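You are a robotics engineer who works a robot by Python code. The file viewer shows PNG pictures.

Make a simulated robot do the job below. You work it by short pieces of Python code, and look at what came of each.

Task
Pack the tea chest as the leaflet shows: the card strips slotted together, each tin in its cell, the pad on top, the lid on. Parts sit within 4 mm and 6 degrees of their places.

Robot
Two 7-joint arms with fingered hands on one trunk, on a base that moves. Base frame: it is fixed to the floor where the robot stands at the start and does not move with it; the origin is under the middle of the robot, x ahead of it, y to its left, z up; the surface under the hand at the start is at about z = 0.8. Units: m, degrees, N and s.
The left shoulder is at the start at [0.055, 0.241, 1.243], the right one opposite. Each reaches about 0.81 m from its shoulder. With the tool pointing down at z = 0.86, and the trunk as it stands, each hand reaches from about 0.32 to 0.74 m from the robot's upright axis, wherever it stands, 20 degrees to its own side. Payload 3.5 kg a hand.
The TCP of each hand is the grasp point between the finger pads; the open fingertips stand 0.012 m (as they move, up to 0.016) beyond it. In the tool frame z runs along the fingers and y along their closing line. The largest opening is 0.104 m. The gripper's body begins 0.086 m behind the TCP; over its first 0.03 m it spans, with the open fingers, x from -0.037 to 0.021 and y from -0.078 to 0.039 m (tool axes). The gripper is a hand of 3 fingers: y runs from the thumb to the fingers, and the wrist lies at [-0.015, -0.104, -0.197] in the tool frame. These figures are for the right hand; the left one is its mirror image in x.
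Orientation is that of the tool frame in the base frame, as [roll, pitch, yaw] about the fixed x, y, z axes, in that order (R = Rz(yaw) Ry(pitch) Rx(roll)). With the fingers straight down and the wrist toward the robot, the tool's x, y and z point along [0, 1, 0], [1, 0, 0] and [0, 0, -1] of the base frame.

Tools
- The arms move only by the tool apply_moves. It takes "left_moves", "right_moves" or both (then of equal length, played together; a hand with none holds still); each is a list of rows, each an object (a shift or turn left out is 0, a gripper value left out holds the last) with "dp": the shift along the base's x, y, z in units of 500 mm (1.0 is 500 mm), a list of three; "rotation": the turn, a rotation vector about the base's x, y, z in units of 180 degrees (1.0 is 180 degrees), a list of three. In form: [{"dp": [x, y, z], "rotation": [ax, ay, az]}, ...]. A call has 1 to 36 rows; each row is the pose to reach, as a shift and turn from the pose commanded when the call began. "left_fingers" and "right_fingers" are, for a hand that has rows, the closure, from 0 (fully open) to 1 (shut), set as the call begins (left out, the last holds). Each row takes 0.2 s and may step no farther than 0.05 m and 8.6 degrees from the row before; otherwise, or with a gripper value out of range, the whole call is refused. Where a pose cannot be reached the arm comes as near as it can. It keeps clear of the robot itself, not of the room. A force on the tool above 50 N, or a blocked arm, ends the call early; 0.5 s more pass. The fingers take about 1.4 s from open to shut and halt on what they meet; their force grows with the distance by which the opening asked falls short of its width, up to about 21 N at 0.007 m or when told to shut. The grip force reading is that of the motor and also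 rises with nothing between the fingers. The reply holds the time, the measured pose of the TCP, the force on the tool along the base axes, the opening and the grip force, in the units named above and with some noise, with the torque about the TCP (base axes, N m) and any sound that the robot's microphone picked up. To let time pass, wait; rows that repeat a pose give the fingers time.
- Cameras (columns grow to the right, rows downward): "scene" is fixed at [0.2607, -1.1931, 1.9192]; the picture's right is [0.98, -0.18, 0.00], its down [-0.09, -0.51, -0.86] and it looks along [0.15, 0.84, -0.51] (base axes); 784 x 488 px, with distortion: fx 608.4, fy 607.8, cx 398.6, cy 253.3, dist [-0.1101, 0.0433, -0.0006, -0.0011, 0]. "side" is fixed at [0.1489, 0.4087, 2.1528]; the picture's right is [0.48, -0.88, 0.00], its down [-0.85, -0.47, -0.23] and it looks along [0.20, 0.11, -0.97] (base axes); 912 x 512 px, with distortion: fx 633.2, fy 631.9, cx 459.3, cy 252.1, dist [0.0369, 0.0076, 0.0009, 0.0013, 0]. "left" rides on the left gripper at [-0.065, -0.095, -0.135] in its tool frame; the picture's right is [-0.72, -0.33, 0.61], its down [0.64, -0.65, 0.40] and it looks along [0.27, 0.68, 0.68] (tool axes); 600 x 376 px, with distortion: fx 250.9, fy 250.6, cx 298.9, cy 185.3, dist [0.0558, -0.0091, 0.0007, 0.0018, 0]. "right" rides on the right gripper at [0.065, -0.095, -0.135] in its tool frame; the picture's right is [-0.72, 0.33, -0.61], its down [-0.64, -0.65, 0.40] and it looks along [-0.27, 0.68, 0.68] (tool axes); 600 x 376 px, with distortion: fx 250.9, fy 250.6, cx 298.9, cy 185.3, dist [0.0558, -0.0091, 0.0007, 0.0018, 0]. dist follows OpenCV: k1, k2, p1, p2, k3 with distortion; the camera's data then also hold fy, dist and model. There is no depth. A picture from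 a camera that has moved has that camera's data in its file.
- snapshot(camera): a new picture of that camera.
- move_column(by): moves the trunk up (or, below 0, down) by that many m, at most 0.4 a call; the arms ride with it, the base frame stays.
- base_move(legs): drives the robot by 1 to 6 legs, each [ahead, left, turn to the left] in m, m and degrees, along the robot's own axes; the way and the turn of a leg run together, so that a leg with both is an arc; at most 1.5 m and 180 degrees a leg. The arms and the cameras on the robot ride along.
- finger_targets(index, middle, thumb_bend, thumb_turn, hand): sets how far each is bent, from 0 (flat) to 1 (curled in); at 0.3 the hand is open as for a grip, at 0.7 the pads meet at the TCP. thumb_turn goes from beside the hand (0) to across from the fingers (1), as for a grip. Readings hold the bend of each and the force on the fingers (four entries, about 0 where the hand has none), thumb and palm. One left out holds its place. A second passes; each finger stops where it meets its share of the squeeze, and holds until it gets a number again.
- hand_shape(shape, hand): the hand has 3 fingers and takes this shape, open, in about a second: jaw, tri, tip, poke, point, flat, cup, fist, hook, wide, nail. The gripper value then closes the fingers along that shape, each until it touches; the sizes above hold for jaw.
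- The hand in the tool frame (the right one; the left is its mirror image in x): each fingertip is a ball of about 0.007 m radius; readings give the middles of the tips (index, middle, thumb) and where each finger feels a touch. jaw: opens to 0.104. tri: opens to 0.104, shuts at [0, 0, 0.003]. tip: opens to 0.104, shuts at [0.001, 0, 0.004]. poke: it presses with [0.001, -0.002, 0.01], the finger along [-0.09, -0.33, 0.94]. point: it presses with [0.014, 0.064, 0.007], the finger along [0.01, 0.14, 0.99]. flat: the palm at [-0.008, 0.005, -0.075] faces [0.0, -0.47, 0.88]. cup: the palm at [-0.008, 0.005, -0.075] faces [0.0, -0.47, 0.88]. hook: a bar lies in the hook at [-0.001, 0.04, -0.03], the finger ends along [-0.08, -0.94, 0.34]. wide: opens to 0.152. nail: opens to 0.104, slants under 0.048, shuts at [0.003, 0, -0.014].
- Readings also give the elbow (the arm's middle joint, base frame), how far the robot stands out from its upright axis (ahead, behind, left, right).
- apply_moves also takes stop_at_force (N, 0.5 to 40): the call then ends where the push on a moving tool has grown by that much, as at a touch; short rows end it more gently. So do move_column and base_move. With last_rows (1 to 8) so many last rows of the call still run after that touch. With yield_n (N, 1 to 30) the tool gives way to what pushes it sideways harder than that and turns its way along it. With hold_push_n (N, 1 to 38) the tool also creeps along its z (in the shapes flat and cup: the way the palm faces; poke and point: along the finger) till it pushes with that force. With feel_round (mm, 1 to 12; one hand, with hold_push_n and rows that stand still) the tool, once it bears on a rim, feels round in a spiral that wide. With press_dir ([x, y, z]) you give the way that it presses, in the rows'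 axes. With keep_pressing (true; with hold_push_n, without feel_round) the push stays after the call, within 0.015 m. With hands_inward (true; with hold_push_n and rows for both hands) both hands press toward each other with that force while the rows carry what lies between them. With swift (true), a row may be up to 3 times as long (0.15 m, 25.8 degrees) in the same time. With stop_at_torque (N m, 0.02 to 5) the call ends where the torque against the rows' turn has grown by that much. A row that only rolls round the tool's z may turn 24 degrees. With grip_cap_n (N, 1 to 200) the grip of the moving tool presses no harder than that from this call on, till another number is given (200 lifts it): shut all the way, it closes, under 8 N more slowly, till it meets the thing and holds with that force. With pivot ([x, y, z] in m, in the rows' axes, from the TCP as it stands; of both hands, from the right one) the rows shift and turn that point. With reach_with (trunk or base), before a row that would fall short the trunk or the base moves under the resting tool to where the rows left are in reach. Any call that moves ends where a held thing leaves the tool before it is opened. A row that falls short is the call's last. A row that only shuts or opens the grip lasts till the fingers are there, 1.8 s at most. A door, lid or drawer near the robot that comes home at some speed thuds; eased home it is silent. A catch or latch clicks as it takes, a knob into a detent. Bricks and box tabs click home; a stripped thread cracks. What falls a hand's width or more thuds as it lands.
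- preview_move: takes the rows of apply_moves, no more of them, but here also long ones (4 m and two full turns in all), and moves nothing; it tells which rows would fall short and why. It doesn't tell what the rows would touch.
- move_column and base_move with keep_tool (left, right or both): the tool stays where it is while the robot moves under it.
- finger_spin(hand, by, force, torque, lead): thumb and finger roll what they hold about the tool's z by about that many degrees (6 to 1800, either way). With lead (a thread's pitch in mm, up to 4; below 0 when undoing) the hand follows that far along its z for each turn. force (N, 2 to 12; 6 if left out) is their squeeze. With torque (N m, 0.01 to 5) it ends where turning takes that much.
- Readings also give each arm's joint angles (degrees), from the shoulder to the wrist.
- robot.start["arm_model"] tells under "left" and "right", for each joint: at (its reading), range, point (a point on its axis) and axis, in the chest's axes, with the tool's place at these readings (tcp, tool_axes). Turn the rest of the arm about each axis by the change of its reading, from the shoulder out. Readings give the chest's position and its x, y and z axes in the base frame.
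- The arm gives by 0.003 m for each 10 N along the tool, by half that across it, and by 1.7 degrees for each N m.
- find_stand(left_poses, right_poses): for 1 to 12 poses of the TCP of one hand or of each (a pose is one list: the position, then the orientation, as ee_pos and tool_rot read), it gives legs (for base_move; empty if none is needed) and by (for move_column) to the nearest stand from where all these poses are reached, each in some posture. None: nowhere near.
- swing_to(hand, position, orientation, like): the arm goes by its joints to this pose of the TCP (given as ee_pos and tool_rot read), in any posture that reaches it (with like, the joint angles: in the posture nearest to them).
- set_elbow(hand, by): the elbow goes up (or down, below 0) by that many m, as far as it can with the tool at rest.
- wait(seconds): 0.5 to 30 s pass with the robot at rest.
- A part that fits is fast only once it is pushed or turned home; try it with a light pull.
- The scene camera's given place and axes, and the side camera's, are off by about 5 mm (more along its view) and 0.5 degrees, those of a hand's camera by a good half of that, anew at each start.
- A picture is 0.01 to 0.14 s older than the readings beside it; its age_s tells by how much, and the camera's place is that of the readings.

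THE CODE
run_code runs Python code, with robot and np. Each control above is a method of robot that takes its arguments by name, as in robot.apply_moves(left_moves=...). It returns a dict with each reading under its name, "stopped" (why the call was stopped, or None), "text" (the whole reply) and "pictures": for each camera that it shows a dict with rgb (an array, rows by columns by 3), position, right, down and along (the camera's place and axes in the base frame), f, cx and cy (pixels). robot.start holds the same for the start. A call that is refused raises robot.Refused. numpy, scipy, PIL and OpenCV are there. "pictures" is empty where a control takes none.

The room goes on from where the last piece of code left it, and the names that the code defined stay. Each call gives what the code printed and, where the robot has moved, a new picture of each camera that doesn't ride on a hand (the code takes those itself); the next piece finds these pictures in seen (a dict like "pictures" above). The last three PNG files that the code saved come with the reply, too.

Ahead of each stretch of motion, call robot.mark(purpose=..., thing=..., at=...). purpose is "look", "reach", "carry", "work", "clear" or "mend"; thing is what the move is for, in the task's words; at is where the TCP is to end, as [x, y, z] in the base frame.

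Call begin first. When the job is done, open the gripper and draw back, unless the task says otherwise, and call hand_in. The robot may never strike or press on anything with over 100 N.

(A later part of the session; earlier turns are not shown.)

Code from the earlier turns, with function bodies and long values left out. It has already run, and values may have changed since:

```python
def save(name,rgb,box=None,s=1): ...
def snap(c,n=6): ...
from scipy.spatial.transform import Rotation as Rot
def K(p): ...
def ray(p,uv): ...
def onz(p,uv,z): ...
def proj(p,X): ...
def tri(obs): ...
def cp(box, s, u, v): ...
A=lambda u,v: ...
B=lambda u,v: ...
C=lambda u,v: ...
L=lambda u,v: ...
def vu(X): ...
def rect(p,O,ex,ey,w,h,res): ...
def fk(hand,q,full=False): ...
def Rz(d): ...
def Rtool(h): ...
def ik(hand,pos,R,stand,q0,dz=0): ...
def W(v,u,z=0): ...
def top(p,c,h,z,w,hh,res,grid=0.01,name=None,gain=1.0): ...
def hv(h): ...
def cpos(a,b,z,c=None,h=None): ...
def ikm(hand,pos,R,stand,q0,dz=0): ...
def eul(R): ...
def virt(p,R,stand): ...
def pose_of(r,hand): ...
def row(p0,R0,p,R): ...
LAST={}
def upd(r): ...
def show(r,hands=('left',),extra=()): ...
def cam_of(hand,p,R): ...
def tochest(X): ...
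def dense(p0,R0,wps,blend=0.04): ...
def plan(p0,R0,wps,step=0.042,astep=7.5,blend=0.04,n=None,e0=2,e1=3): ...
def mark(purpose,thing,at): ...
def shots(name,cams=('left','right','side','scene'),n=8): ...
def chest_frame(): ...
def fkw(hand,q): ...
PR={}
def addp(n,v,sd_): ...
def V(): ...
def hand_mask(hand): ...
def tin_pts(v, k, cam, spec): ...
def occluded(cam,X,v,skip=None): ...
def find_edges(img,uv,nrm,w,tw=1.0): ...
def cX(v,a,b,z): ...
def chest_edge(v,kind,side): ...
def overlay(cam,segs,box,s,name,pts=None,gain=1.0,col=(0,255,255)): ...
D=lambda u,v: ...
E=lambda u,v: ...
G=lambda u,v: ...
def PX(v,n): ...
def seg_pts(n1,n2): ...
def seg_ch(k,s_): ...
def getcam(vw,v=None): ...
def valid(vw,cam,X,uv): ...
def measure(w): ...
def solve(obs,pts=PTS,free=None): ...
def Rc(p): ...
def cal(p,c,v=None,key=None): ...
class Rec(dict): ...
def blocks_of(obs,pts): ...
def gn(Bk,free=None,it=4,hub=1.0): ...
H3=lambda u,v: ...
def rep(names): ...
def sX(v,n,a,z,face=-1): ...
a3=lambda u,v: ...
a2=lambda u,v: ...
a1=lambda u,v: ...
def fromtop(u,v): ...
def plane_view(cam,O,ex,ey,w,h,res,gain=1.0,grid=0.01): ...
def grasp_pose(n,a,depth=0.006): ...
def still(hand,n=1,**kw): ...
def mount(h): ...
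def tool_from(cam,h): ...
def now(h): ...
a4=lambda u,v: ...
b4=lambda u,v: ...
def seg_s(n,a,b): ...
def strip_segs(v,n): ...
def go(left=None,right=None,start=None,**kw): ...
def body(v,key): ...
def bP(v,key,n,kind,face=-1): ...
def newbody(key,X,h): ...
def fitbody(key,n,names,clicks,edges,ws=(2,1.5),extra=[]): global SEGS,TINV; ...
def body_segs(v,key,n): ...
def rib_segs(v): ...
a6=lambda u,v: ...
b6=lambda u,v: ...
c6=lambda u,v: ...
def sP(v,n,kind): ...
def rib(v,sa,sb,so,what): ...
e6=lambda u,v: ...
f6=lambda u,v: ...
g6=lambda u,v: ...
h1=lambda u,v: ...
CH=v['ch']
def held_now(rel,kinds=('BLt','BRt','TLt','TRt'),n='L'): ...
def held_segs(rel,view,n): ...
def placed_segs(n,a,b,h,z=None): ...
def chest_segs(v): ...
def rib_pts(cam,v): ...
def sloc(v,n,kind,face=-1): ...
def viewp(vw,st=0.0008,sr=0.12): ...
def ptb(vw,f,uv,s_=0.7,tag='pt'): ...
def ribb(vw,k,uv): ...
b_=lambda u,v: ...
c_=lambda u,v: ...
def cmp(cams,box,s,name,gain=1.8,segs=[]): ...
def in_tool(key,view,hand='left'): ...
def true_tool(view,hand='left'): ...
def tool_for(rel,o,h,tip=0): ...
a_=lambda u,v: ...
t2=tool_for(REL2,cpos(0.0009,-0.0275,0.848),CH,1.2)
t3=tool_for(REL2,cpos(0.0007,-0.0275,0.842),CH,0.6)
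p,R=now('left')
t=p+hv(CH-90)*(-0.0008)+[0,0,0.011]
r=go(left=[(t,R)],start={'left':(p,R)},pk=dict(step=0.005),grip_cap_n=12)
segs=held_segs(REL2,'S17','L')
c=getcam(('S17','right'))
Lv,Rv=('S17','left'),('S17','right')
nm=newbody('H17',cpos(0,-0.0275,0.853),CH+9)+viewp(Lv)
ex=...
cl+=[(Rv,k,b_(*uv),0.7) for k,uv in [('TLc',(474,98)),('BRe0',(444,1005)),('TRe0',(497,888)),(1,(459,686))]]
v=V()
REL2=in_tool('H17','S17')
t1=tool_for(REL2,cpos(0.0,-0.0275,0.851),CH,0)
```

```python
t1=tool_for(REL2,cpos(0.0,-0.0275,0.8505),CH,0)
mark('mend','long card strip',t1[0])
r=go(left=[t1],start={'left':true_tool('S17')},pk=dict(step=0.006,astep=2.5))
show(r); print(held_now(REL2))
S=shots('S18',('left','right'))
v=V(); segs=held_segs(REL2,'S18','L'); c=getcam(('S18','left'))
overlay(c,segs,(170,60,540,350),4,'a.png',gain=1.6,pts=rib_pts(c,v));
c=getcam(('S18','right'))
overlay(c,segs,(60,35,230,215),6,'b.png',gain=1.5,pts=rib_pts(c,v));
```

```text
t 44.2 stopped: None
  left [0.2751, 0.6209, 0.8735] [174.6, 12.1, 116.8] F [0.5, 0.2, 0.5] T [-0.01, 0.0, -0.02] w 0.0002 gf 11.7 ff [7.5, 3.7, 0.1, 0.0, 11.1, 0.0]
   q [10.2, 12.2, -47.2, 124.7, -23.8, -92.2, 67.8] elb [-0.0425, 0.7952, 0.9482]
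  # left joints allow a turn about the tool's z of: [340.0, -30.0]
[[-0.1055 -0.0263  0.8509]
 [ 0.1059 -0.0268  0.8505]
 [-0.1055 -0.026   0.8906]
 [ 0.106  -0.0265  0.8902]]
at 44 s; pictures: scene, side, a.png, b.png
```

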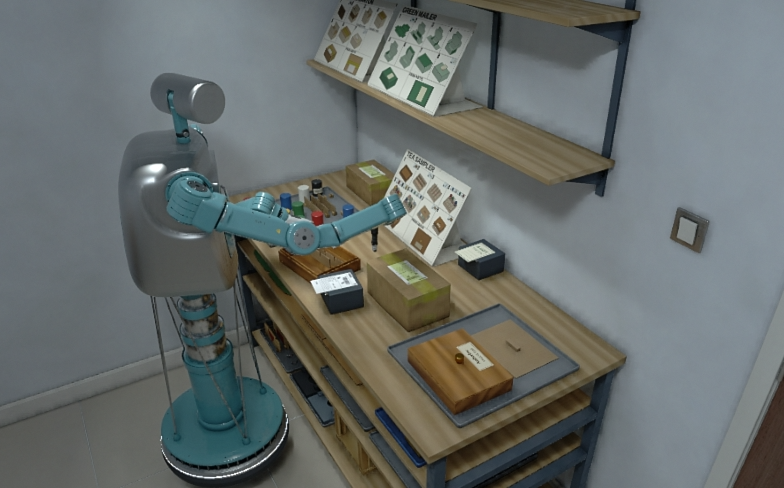

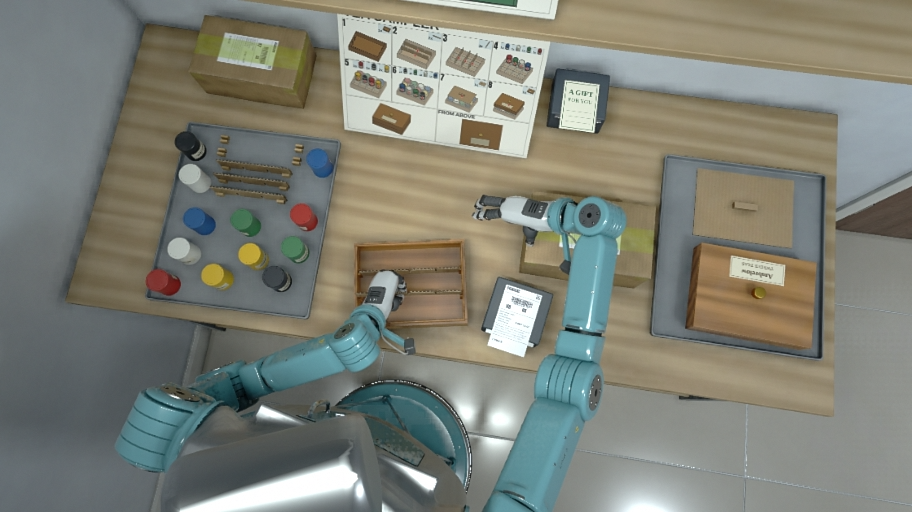

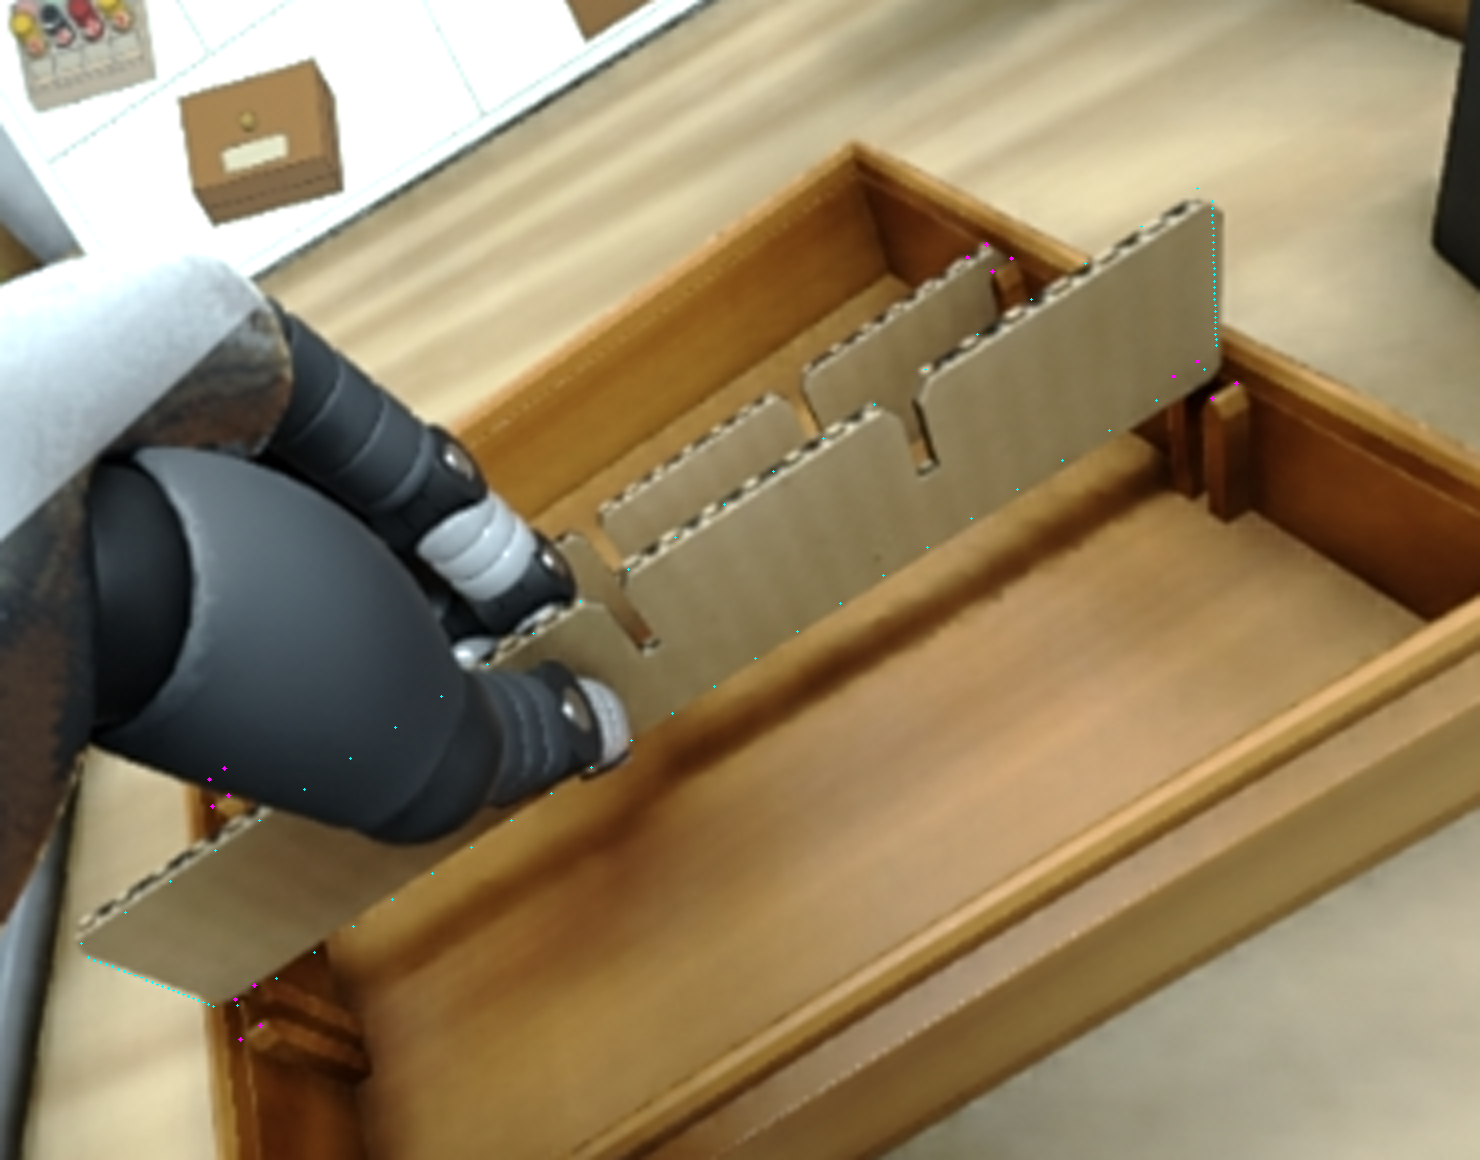

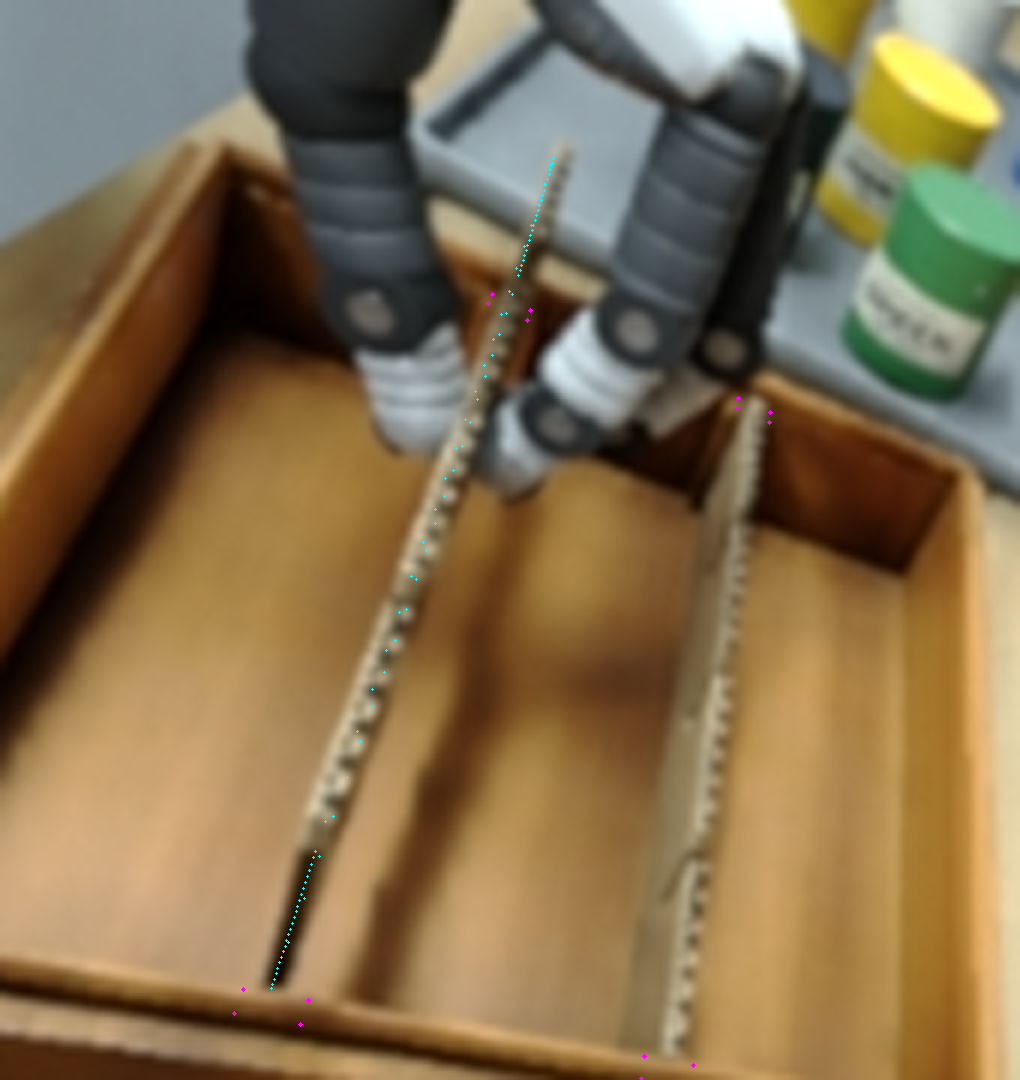

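```python
p,R=now('left')
mark('carry','long card strip',p+[0,0,-0.039])
r=go(left=[(p+[0,0,-0.016]-hv(CH)*0.0005,R)],start={'left':(p,R)},pk=dict(step=0.004,e0=1,e1=1),stop_at_force=7)
show(r); print(held_now(REL2))
S=shots('S19',('left','right'))
v=V(); segs=held_segs(REL2,'S19','L'); c=getcam(('S19','left'))
overlay(c,segs,(170,60,540,350),4,'a.png',gain=1.6,pts=rib_pts(c,v));
c=getcam(('S19','right'))
overlay(c,segs,(60,35,230,215),6,'b.png',gain=1.5,pts=rib_pts(c,v));
```

```text
t 46.0 stopped: stopped in row 5 (left hand): the force on the tool changed by as much as was asked; the commanded pose now lies on the row's line, as far along as the tool got
  left [0.2741, 0.6192, 0.8609] [174.6, 12.1, 116.9] F [0.5, -0.8, 2.6] T [0.03, 0.0, 0.02] w 0.0002 gf 11.3 ff [7.5, 4.0, 0.0, 0.0, 11.2, 0.0]
   q [9.2, 12.4, -47.4, 122.9, -24.5, -89.9, 68.9] elb [-0.047, 0.7951, 0.9445]
  # left joints allow a turn about the tool's z of: [340.0, -30.0]
  # stopped in row 5 (left hand): the force on the tool changed by as much as was asked; the commanded pose now lies on the row's line, as far along as the tool got
[[-0.1059 -0.0261  0.8399]
 [ 0.1055 -0.0261  0.8395]
 [-0.1058 -0.0259  0.8796]
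 [ 0.1056 -0.0259  0.8792]]
at 46 s; pictures: scene, side, a.png, b.png
```

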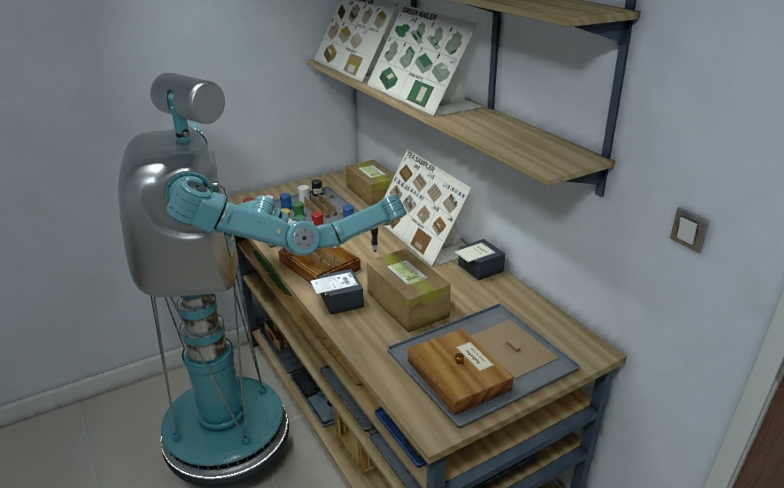

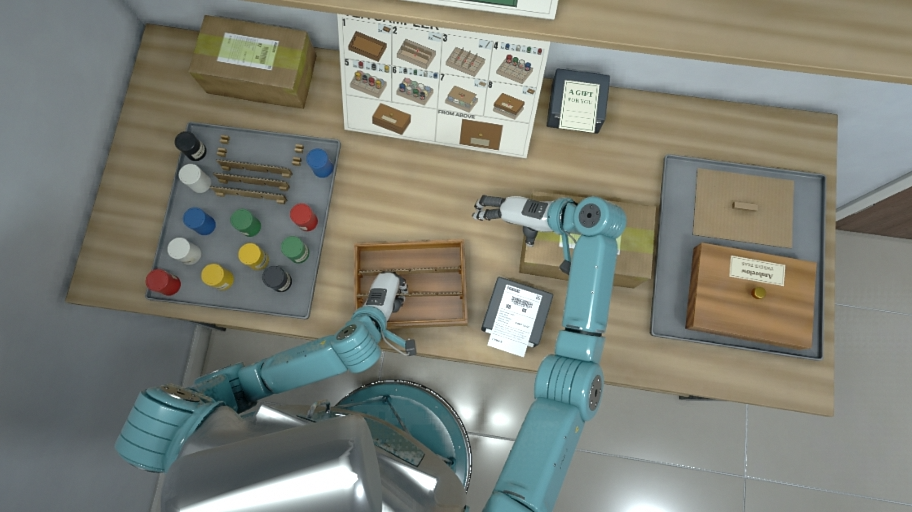

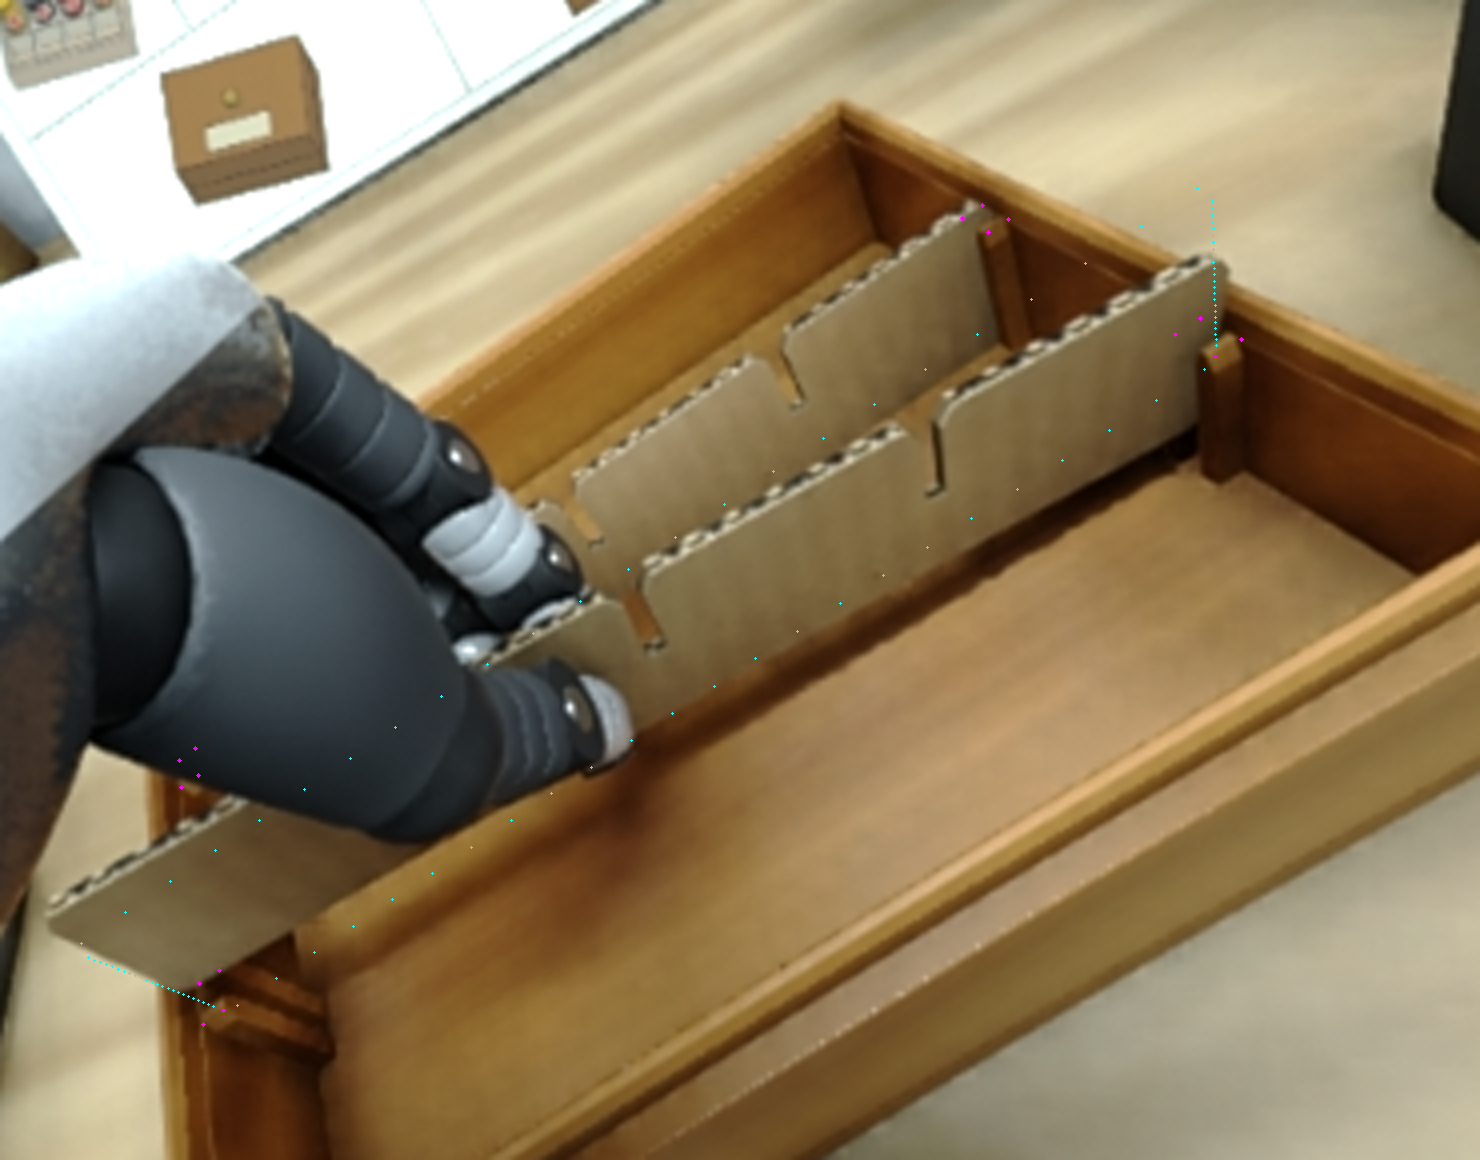

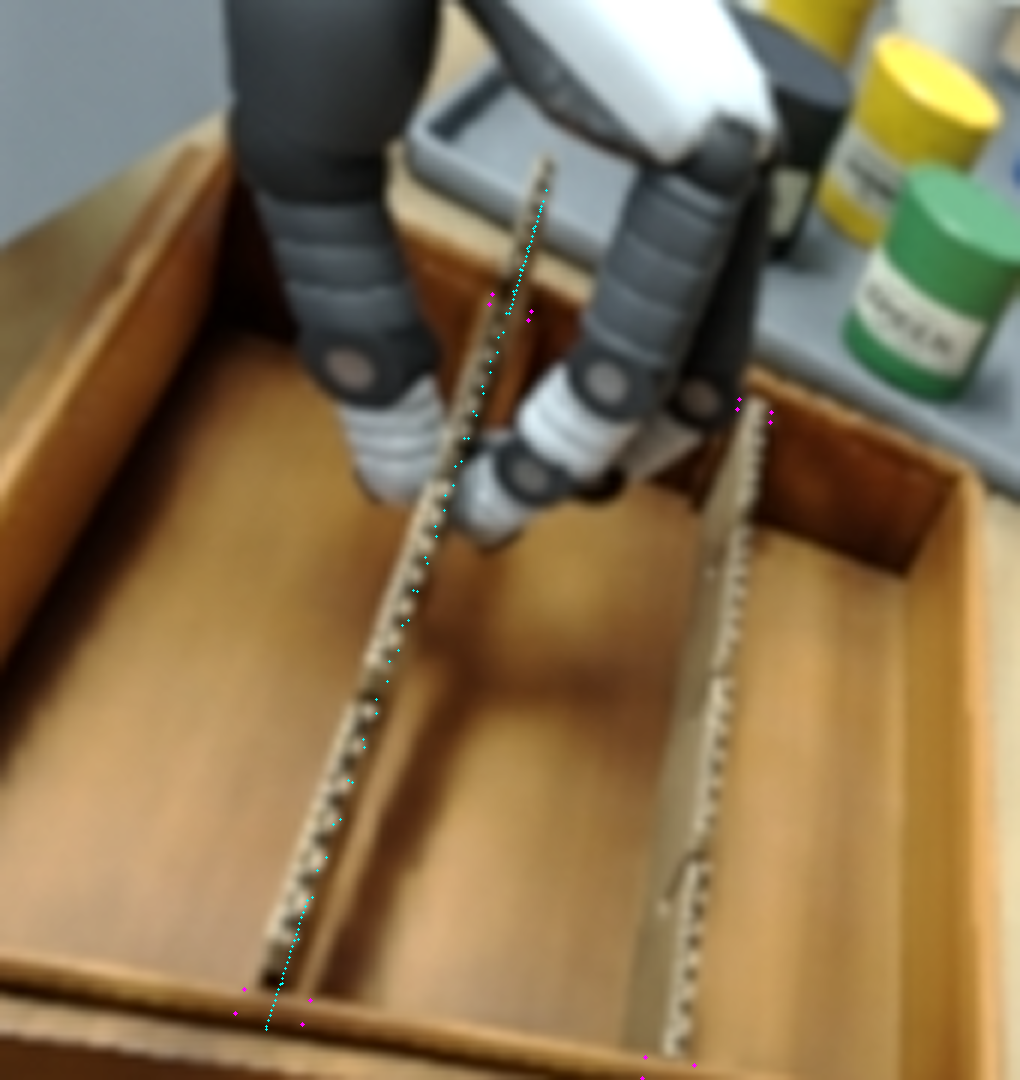

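```python
v=V(); lip=[chest_edge(v,'it','L'),chest_edge(v,'ot','L')]
cmp([getcam(('S18','left')),getcam(('S19','left'))],(175,265,255,335),9,'a.png',2.0,lip)
Lv,Rv=('S19','left'),('S19','right')
nm=newbody('H19',cpos(0,-0.0275,0.84),CH)+viewp(Lv); PR['H19Ry'][:2]=[6,6]
ex=[ribb(Lv,k,a_(*uv)) for k,uv in [((1,-1,-1,'ri'),(1205,349)),((1,-1,-1,'rw'),(1232,335)),((1,-1,-1,'fif'),(1219,483)),((1,-1,-1,'fwf'),(1247,471)),((1,1,-1,'ri'),(980,231)),((1,1,-1,'rw'),(1001,218)),((-1,-1,-1,'ri'),(226,1004)),((-1,-1,-1,'rw'),(205,1017)),((-1,-1,-1,'fif'),(334,1055))]]+[ptb(Lv,lambda v:cX(v,v['cia'],v['cib'],v['cfz']),a_(879,240))]
cl=[(Lv,k,a_(*uv),0.7) for k,uv in [('TRt',(1215,258)),('TRe',(1228,271)),(1,(935,494)),((1,1),(954,400)),((1,-1),(899,432)),(0,(656,648)),((0,1),(651,568)),('TLe',(50,928)),('BLe',(178,988))]]
cl+=[(Rv,k,b_(*uv),0.7) for k,uv in [('TLc',(546,158))]]
Bx=fitbody('H19','L',nm,cl,[(Lv,'BLt','BRt',0.02,0.9,-1),(Lv,'TLe','BLe',0.2,0.8,-1),(Rv,'TLt','TRt',0.5,0.95,-1)],extra=ex)
v=V(); print(tochest([bP(v,'H19','L',k,0) for k in('BLt','BLe','BRt','BRe','TLt','TRe')]))
```

```text
click (('S19', 'left'), (1, -1)) [ 1.7 -0.5]
  click (('S19', 'left'), 'BLe') [-4.   0.2]
  click (('S19', 'right'), 'TLc') [ 0.6 -1.5]
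  edges [('left', 21, 0.06), ('left', 40, -0.06), ('right', 40, -0.06)]
   H19X 0.2829±0.0002; H19Y 0.6081±0.0003; H19Z 0.8384±0.0004; H19H 31.3318±0.1213; H19Rx 2.2772±0.3720; H19Ry 7.3568±0.2115; S19left_tx 0.0006±0.0004; S19left_rx -0.0278±0.0976; S19left_ty 0.0006±0.0004; S19left_ry -0.0052±0.0976; S19left_tz -0.0015±0.0003; S19left_rz 0.0096±0.0779
[[-0.1069 -0.0272  0.8519]
 [-0.1086 -0.0274  0.8563]
 [ 0.1028 -0.0268  0.8249]
 [ 0.1056 -0.0269  0.8286]
 [-0.1018 -0.0288  0.8913]
 [ 0.1096 -0.0282  0.8599]]
at 46 s; pictures: a.png
```

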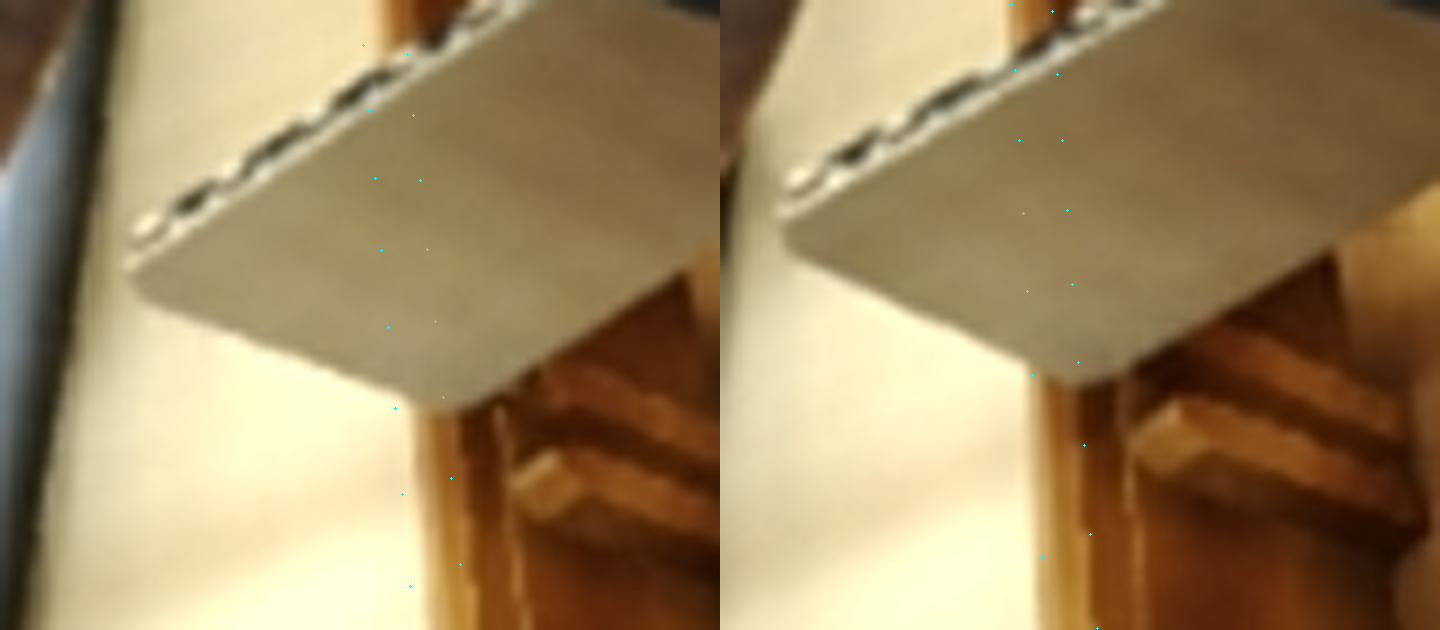

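```python
REL2=in_tool('H19','S19')
def tool_at(rel,kind,n,X,h,tip):
    """tool pose that puts the strip's point `kind` at X"""
    Rb=Rz(h-90)@Rot.from_euler('y',tip,degrees=True).as_matrix(); return tool_for(rel,np.array(X)-Rb@sloc(V(),n,kind,0),h,tip)
t0_=tool_at(REL2,'BLe','L',cpos(-0.1088,-0.0273,0.8590),CH,7.0)
t1=tool_at(REL2,'BRe','L',cpos(0.1080,-0.0273,0.8455),CH,3.6)
print(tochest([t1[0]+t1[1]@(REL2[0]+REL2[1]@sloc(v,'L',k,0)) for k in('BLt','BLe','BRt','BRe')]),eul(t1[1]),t1[0]-true_tool('S19')[0])
mark('mend','long card strip',t1[0])
r=go(left=[t0_,t1],start={'left':true_tool('S19')},pk=dict(step=0.003,astep=1.2,blend=0.001),hold=2)
show(r); print(held_now(REL2))
S=shots('S20',('left','right'))
v=V(); segs=held_segs(REL2,'S20','L'); c=getcam(('S20','left'))
overlay(c,segs,(170,60,540,350),4,'a.png',gain=1.6,pts=rib_pts(c,v));
c=getcam(('S20','right'))
overlay(c,segs,(60,35,230,215),6,'b.png',gain=1.5,pts=rib_pts(c,v));
```

```text
[[-0.1055 -0.0273  0.8548]
 [-0.1075 -0.0273  0.8591]
 [ 0.1055 -0.0273  0.8416]
 [ 0.108  -0.0273  0.8455]] [176.64782913225125, 16.113630130919766, 117.61044614455042] [ 0.0008 -0.0001  0.0088]
t 47.9 stopped: None
  left [0.2743, 0.6212, 0.8682] [176.6, 16.4, 117.4] F [0.2, -0.9, -0.2] T [0.08, -0.02, -0.03] w 0.0002 gf 12.3 ff [7.2, 4.0, 0.0, 0.1, 11.2, 0.0]
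   q [8.2, 13.3, -44.3, 125.5, -20.1, -88.3, 69.3] elb [-0.0517, 0.8033, 0.9482]
  # left joints allow a turn about the tool's z of: [340.0, -30.0]
[[-0.1053 -0.0263  0.8526]
 [ 0.1058 -0.0266  0.8402]
 [-0.1029 -0.0263  0.8922]
 [ 0.1081 -0.0266  0.8799]]
at 48 s; pictures: scene, side, a.png, b.png
```

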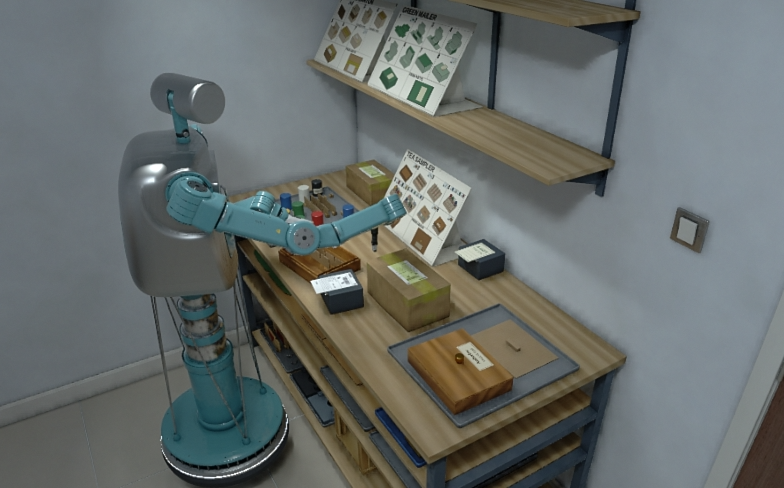

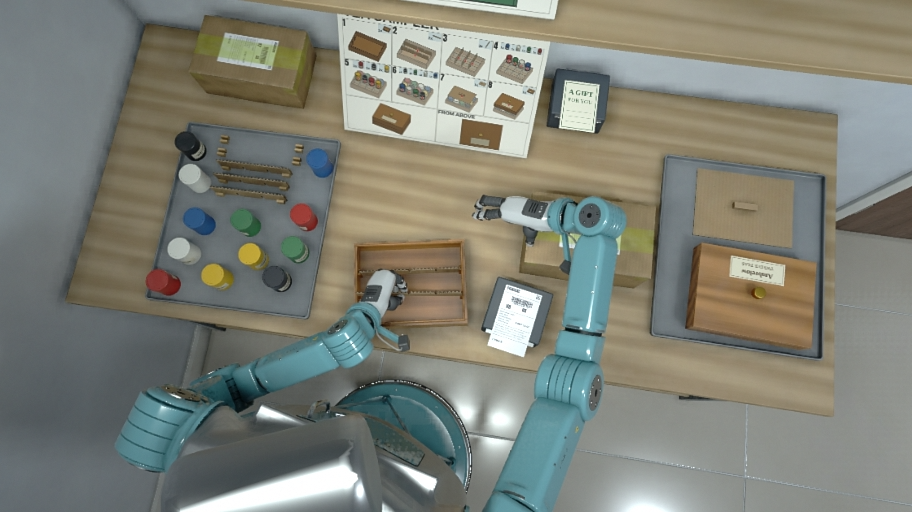

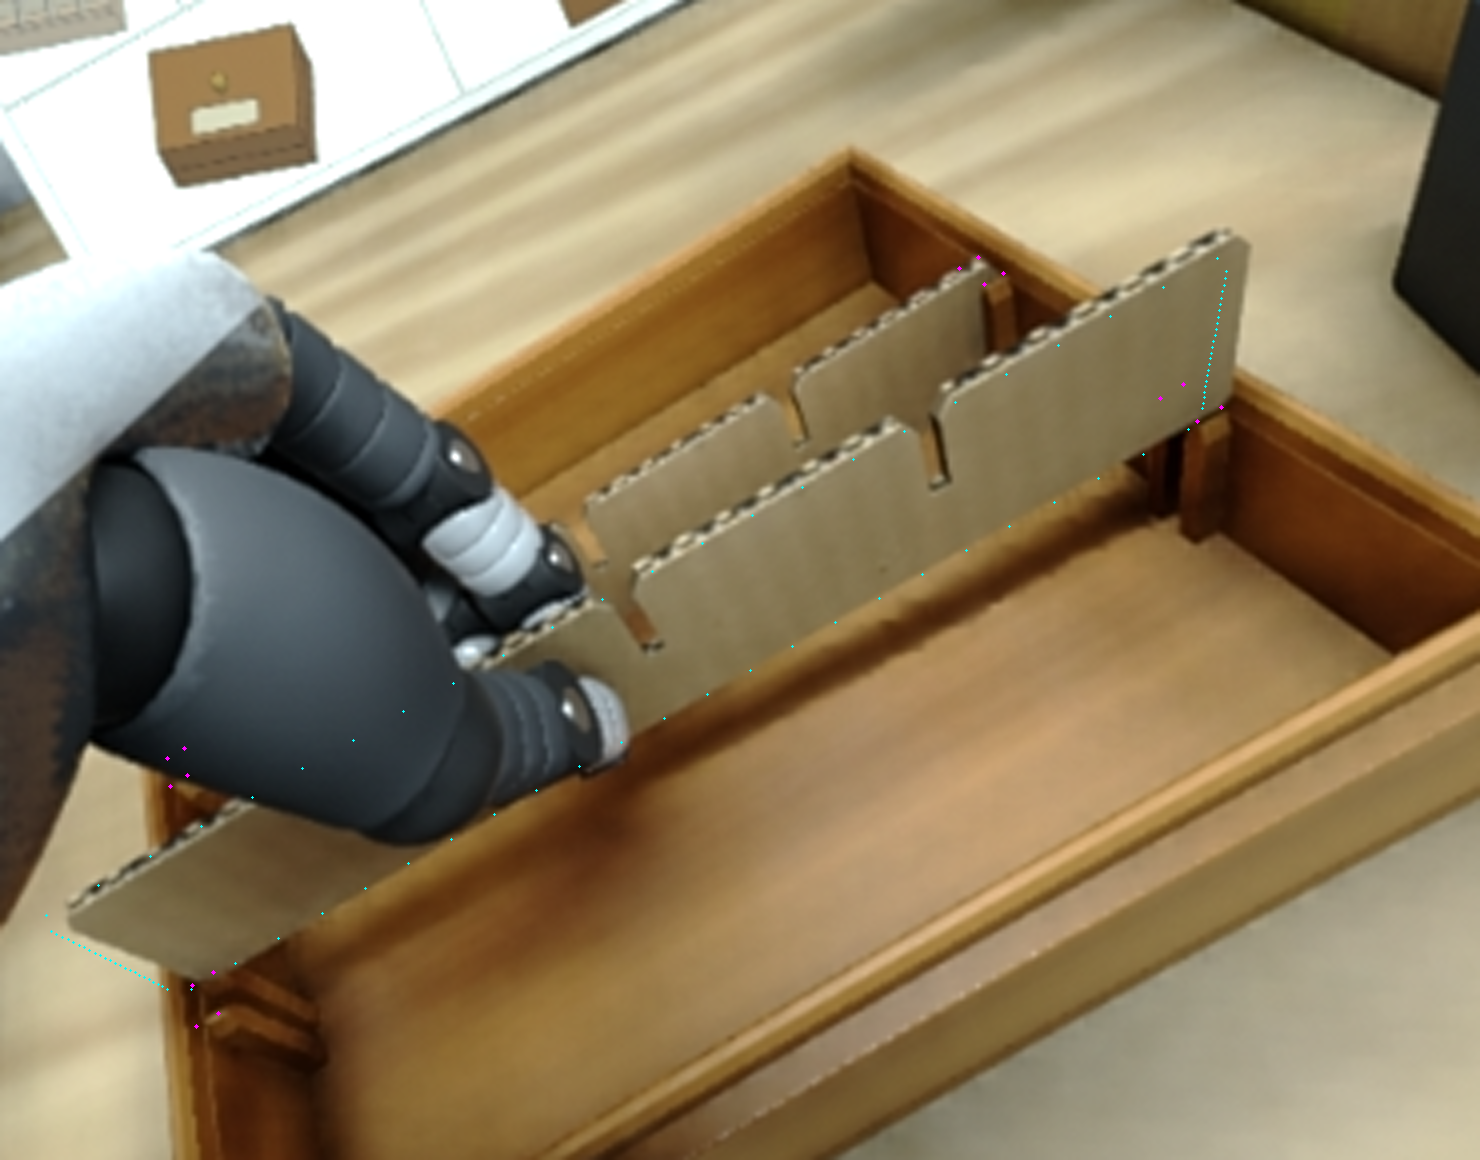

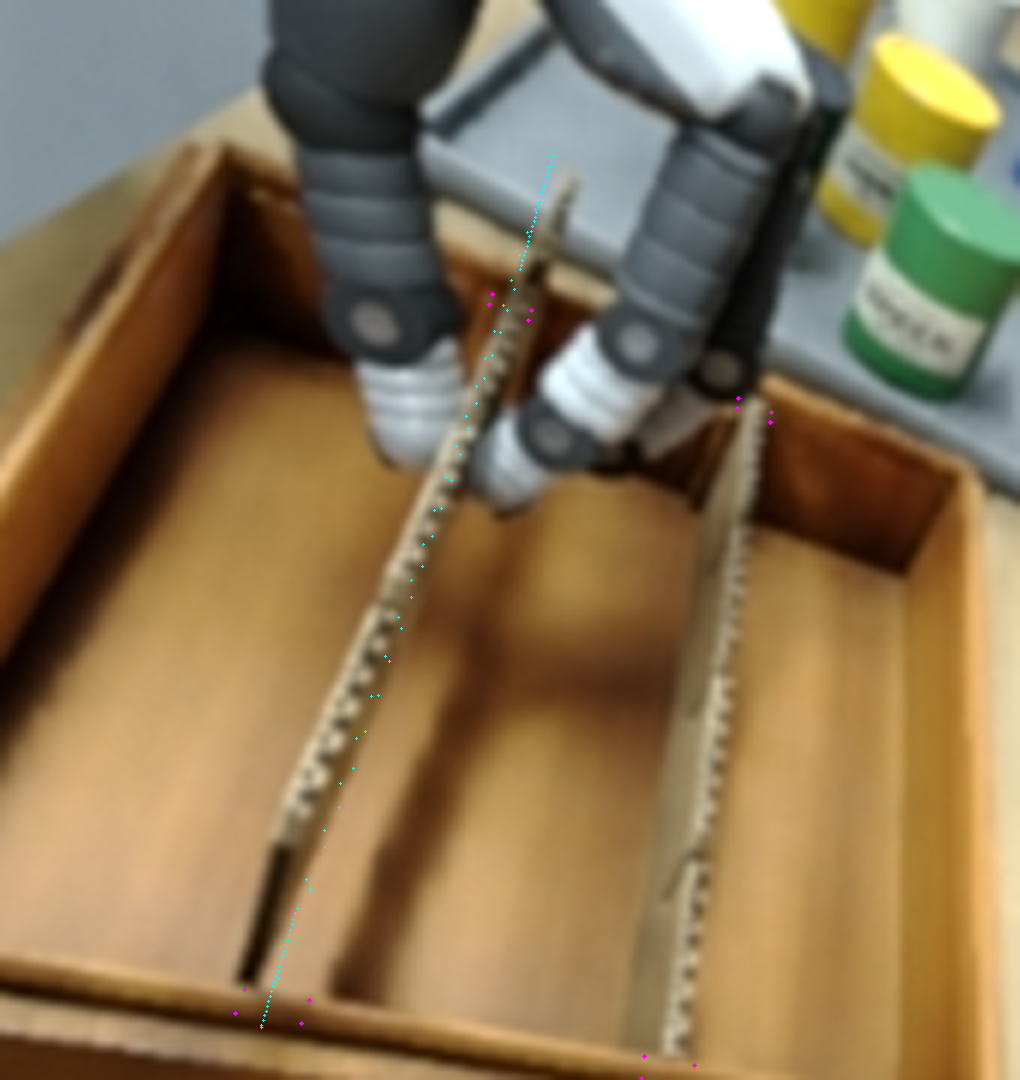

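```python
Lv,Rv=('S20','left'),('S20','right')
nm=newbody('H20',cpos(0,-0.0275,0.848),CH-2)+viewp(Lv)
ex=[ribb(Lv,k,a_(*uv)) for k,uv in [((1,-1,-1,'ri'),(1190,427)),((1,-1,-1,'rw'),(1216,413)),((1,-1,-1,'fif'),(1197,544)),((1,-1,-1,'fwf'),(1221,531)),((1,1,-1,'ri'),(985,288)),((1,1,-1,'rw'),(1005,277)),((-1,-1,-1,'ri'),(226,1008)),((-1,-1,-1,'rw'),(206,1021)),((-1,-1,-1,'fif'),(326,1060))]]+[ptb(Lv,lambda v:cX(v,v['cia'],v['cib'],v['cfz']),a_(873,281))]
cl=[(Lv,k,a_(*uv),0.7) for k,uv in [('TRt',(1237,236)),('TRe',(1251,247)),(1,(939,488)),((1,1),(954,389)),((1,-1),(896,427)),(0,(653,649)),((0,1),(641,572)),('TLe',(71,925))]]
cl+=[(Rv,k,b_(*uv),0.7) for k,uv in [('TLc',(573,177)),('BRe0',(246,982)),('TRe0',(282,848))]]
Bx=fitbody('H20','L',nm,cl,[(Lv,'BLt','BRt',0.02,0.9,-1),(Lv,'TRe','BRe',0.1,0.7,-1),(Lv,'TLe','BLe',0.2,0.7,-1)],extra=ex)
v=V(); print(tochest([bP(v,'H20','L',k,0) for k in('BLt','BLe','BRt','BRe','TLt','TRt')]))
REL2=in_tool('H20','S20'); print(REL2[0],Rot.from_matrix(REL2[1]@np.diag([-1,1,-1.])).as_euler('xyz',degrees=True))
cmp([getcam(('S20','left'))],(175,265,265,335),9,'a.png',2.0)
cmp([getcam(('S20','left'))],(430,130,510,210),9,'b.png',2.0)
print([l for l in LAST['text'].split('\n') if 'force' in l])
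```

```text
click (('S20', 'left'), (1, 1)) [-0.6  2.8]
  click (('S20', 'left'), (0, 1)) [0.1 1.6]
  click (('S20', 'left'), 'TLe') [0.  1.6]
  click (('S20', 'left'), (1, -1, -1, 'ri')) [ 3.  -0.8]
  click (('S20', 'left'), (1, -1, -1, 'rw')) [ 2.3 -0.8]
  edges [('left', 14, -0.01), ('left', 40, 0.06), ('left', 40, -0.04)]
   H20X 0.2840±0.0002; H20Y 0.6055±0.0002; H20Z 0.8489±0.0003; H20H 29.2327±0.1083; H20Rx 0.2394±0.3888; H20Ry -0.7252±0.1840; S20left_tx -0.0007±0.0004; S20left_rx -0.0107±0.0973; S20left_ty -0.0004±0.0004; S20left_ry -0.0877±0.0946; S20left_tz -0.0014±0.0003; S20left_rz -0.0840±0.0777
[[-0.1049 -0.0235  0.8475]
 [-0.1072 -0.0234  0.8516]
 [ 0.1064 -0.0313  0.8502]
 [ 0.1086 -0.0314  0.8543]
 [-0.1054 -0.0236  0.8873]
 [ 0.1059 -0.0315  0.8899]]
[-0.0112 -0.      0.0264] [ 2.8136 15.706  -0.7143]
['left_ft_force: [0.2, -0.9, -0.2]', 'left_mean force: [-0.17, 0.38, 0.02]', 'left_finger_force: 12.3', 'left_finger forces: [7.2, 4.0, 0.0, 0.1, 11.2, 0.0]', 'right_ft_force: [0.6, -0.2, 0.6]', 'right_mean force: [-0.04, -0.07, 0.3]', 'right_finger_force: 0.0', 'right_finger forces: [0.1, 0.0, 0.0, 0.1, 0.0, 0.0]']
at 48 s; pictures: a.png, b.png
```

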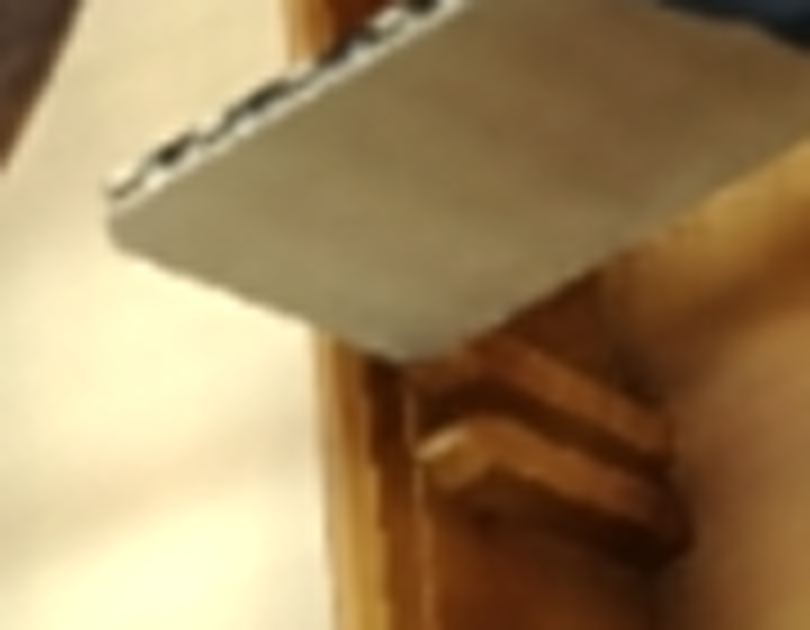

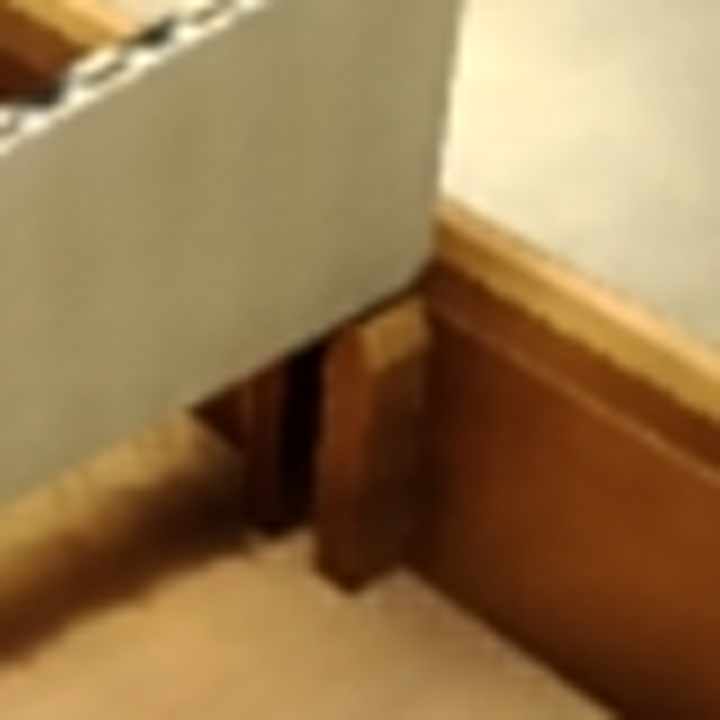

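```python
t1=tool_for(REL2,cpos(0.0006,-0.0275,0.8495),CH,-0.5); t2=tool_for(REL2,cpos(0.0006,-0.0275,0.848),CH,-0.5); t3=tool_for(REL2,cpos(0.0006,-0.0275,0.836),CH,0)
mark('carry','long card strip',tool_for(REL2,cpos(0,-0.0275,v['cfz']),CH)[0])
r=go(left=[t1,t2,t3],start={'left':true_tool('S20')},pk=dict(step=0.003,astep=0.8,blend=0.0005,e0=1,e1=1),stop_at_force=5)
show(r); print(held_now(REL2))
S=shots('S21',('left','right'))
v=V(); segs=held_segs(REL2,'S21','L'); c=getcam(('S21','left'))
overlay(c,segs,(170,60,540,350),4,'a.png',gain=1.6,pts=rib_pts(c,v));
c=getcam(('S21','right'))
overlay(c,segs,(60,35,230,215),6,'b.png',gain=1.5,pts=rib_pts(c,v));
```

```text
t 49.7 stopped: stopped in row 6 (left hand): the force on the tool changed by as much as was asked; the commanded pose now lies on the row's line, as far along as the tool got
  left [0.2745, 0.6195, 0.8688] [176.9, 16.0, 119.5] F [0.0, -1.1, 1.0] T [0.0, 0.01, -0.05] w 0.0002 gf 12.3 ff [7.5, 4.2, 0.0, 0.1, 11.7, 0.1]
   q [8.0, 11.8, -44.4, 124.7, -21.9, -89.5, 70.1] elb [-0.0528, 0.7942, 0.9472]
  # left joints allow a turn about the tool's z of: [340.0, -30.0]
  # stopped in row 6 (left hand): the force on the tool changed by as much as was asked; the commanded pose now lies on the row's line, as far along as the tool got
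[[-0.1043 -0.0274  0.8459]
 [ 0.1071 -0.0284  0.8471]
 [-0.1045 -0.0273  0.8856]
 [ 0.1069 -0.0282  0.8868]]
at 50 s; pictures: scene, side, a.png, b.png
```

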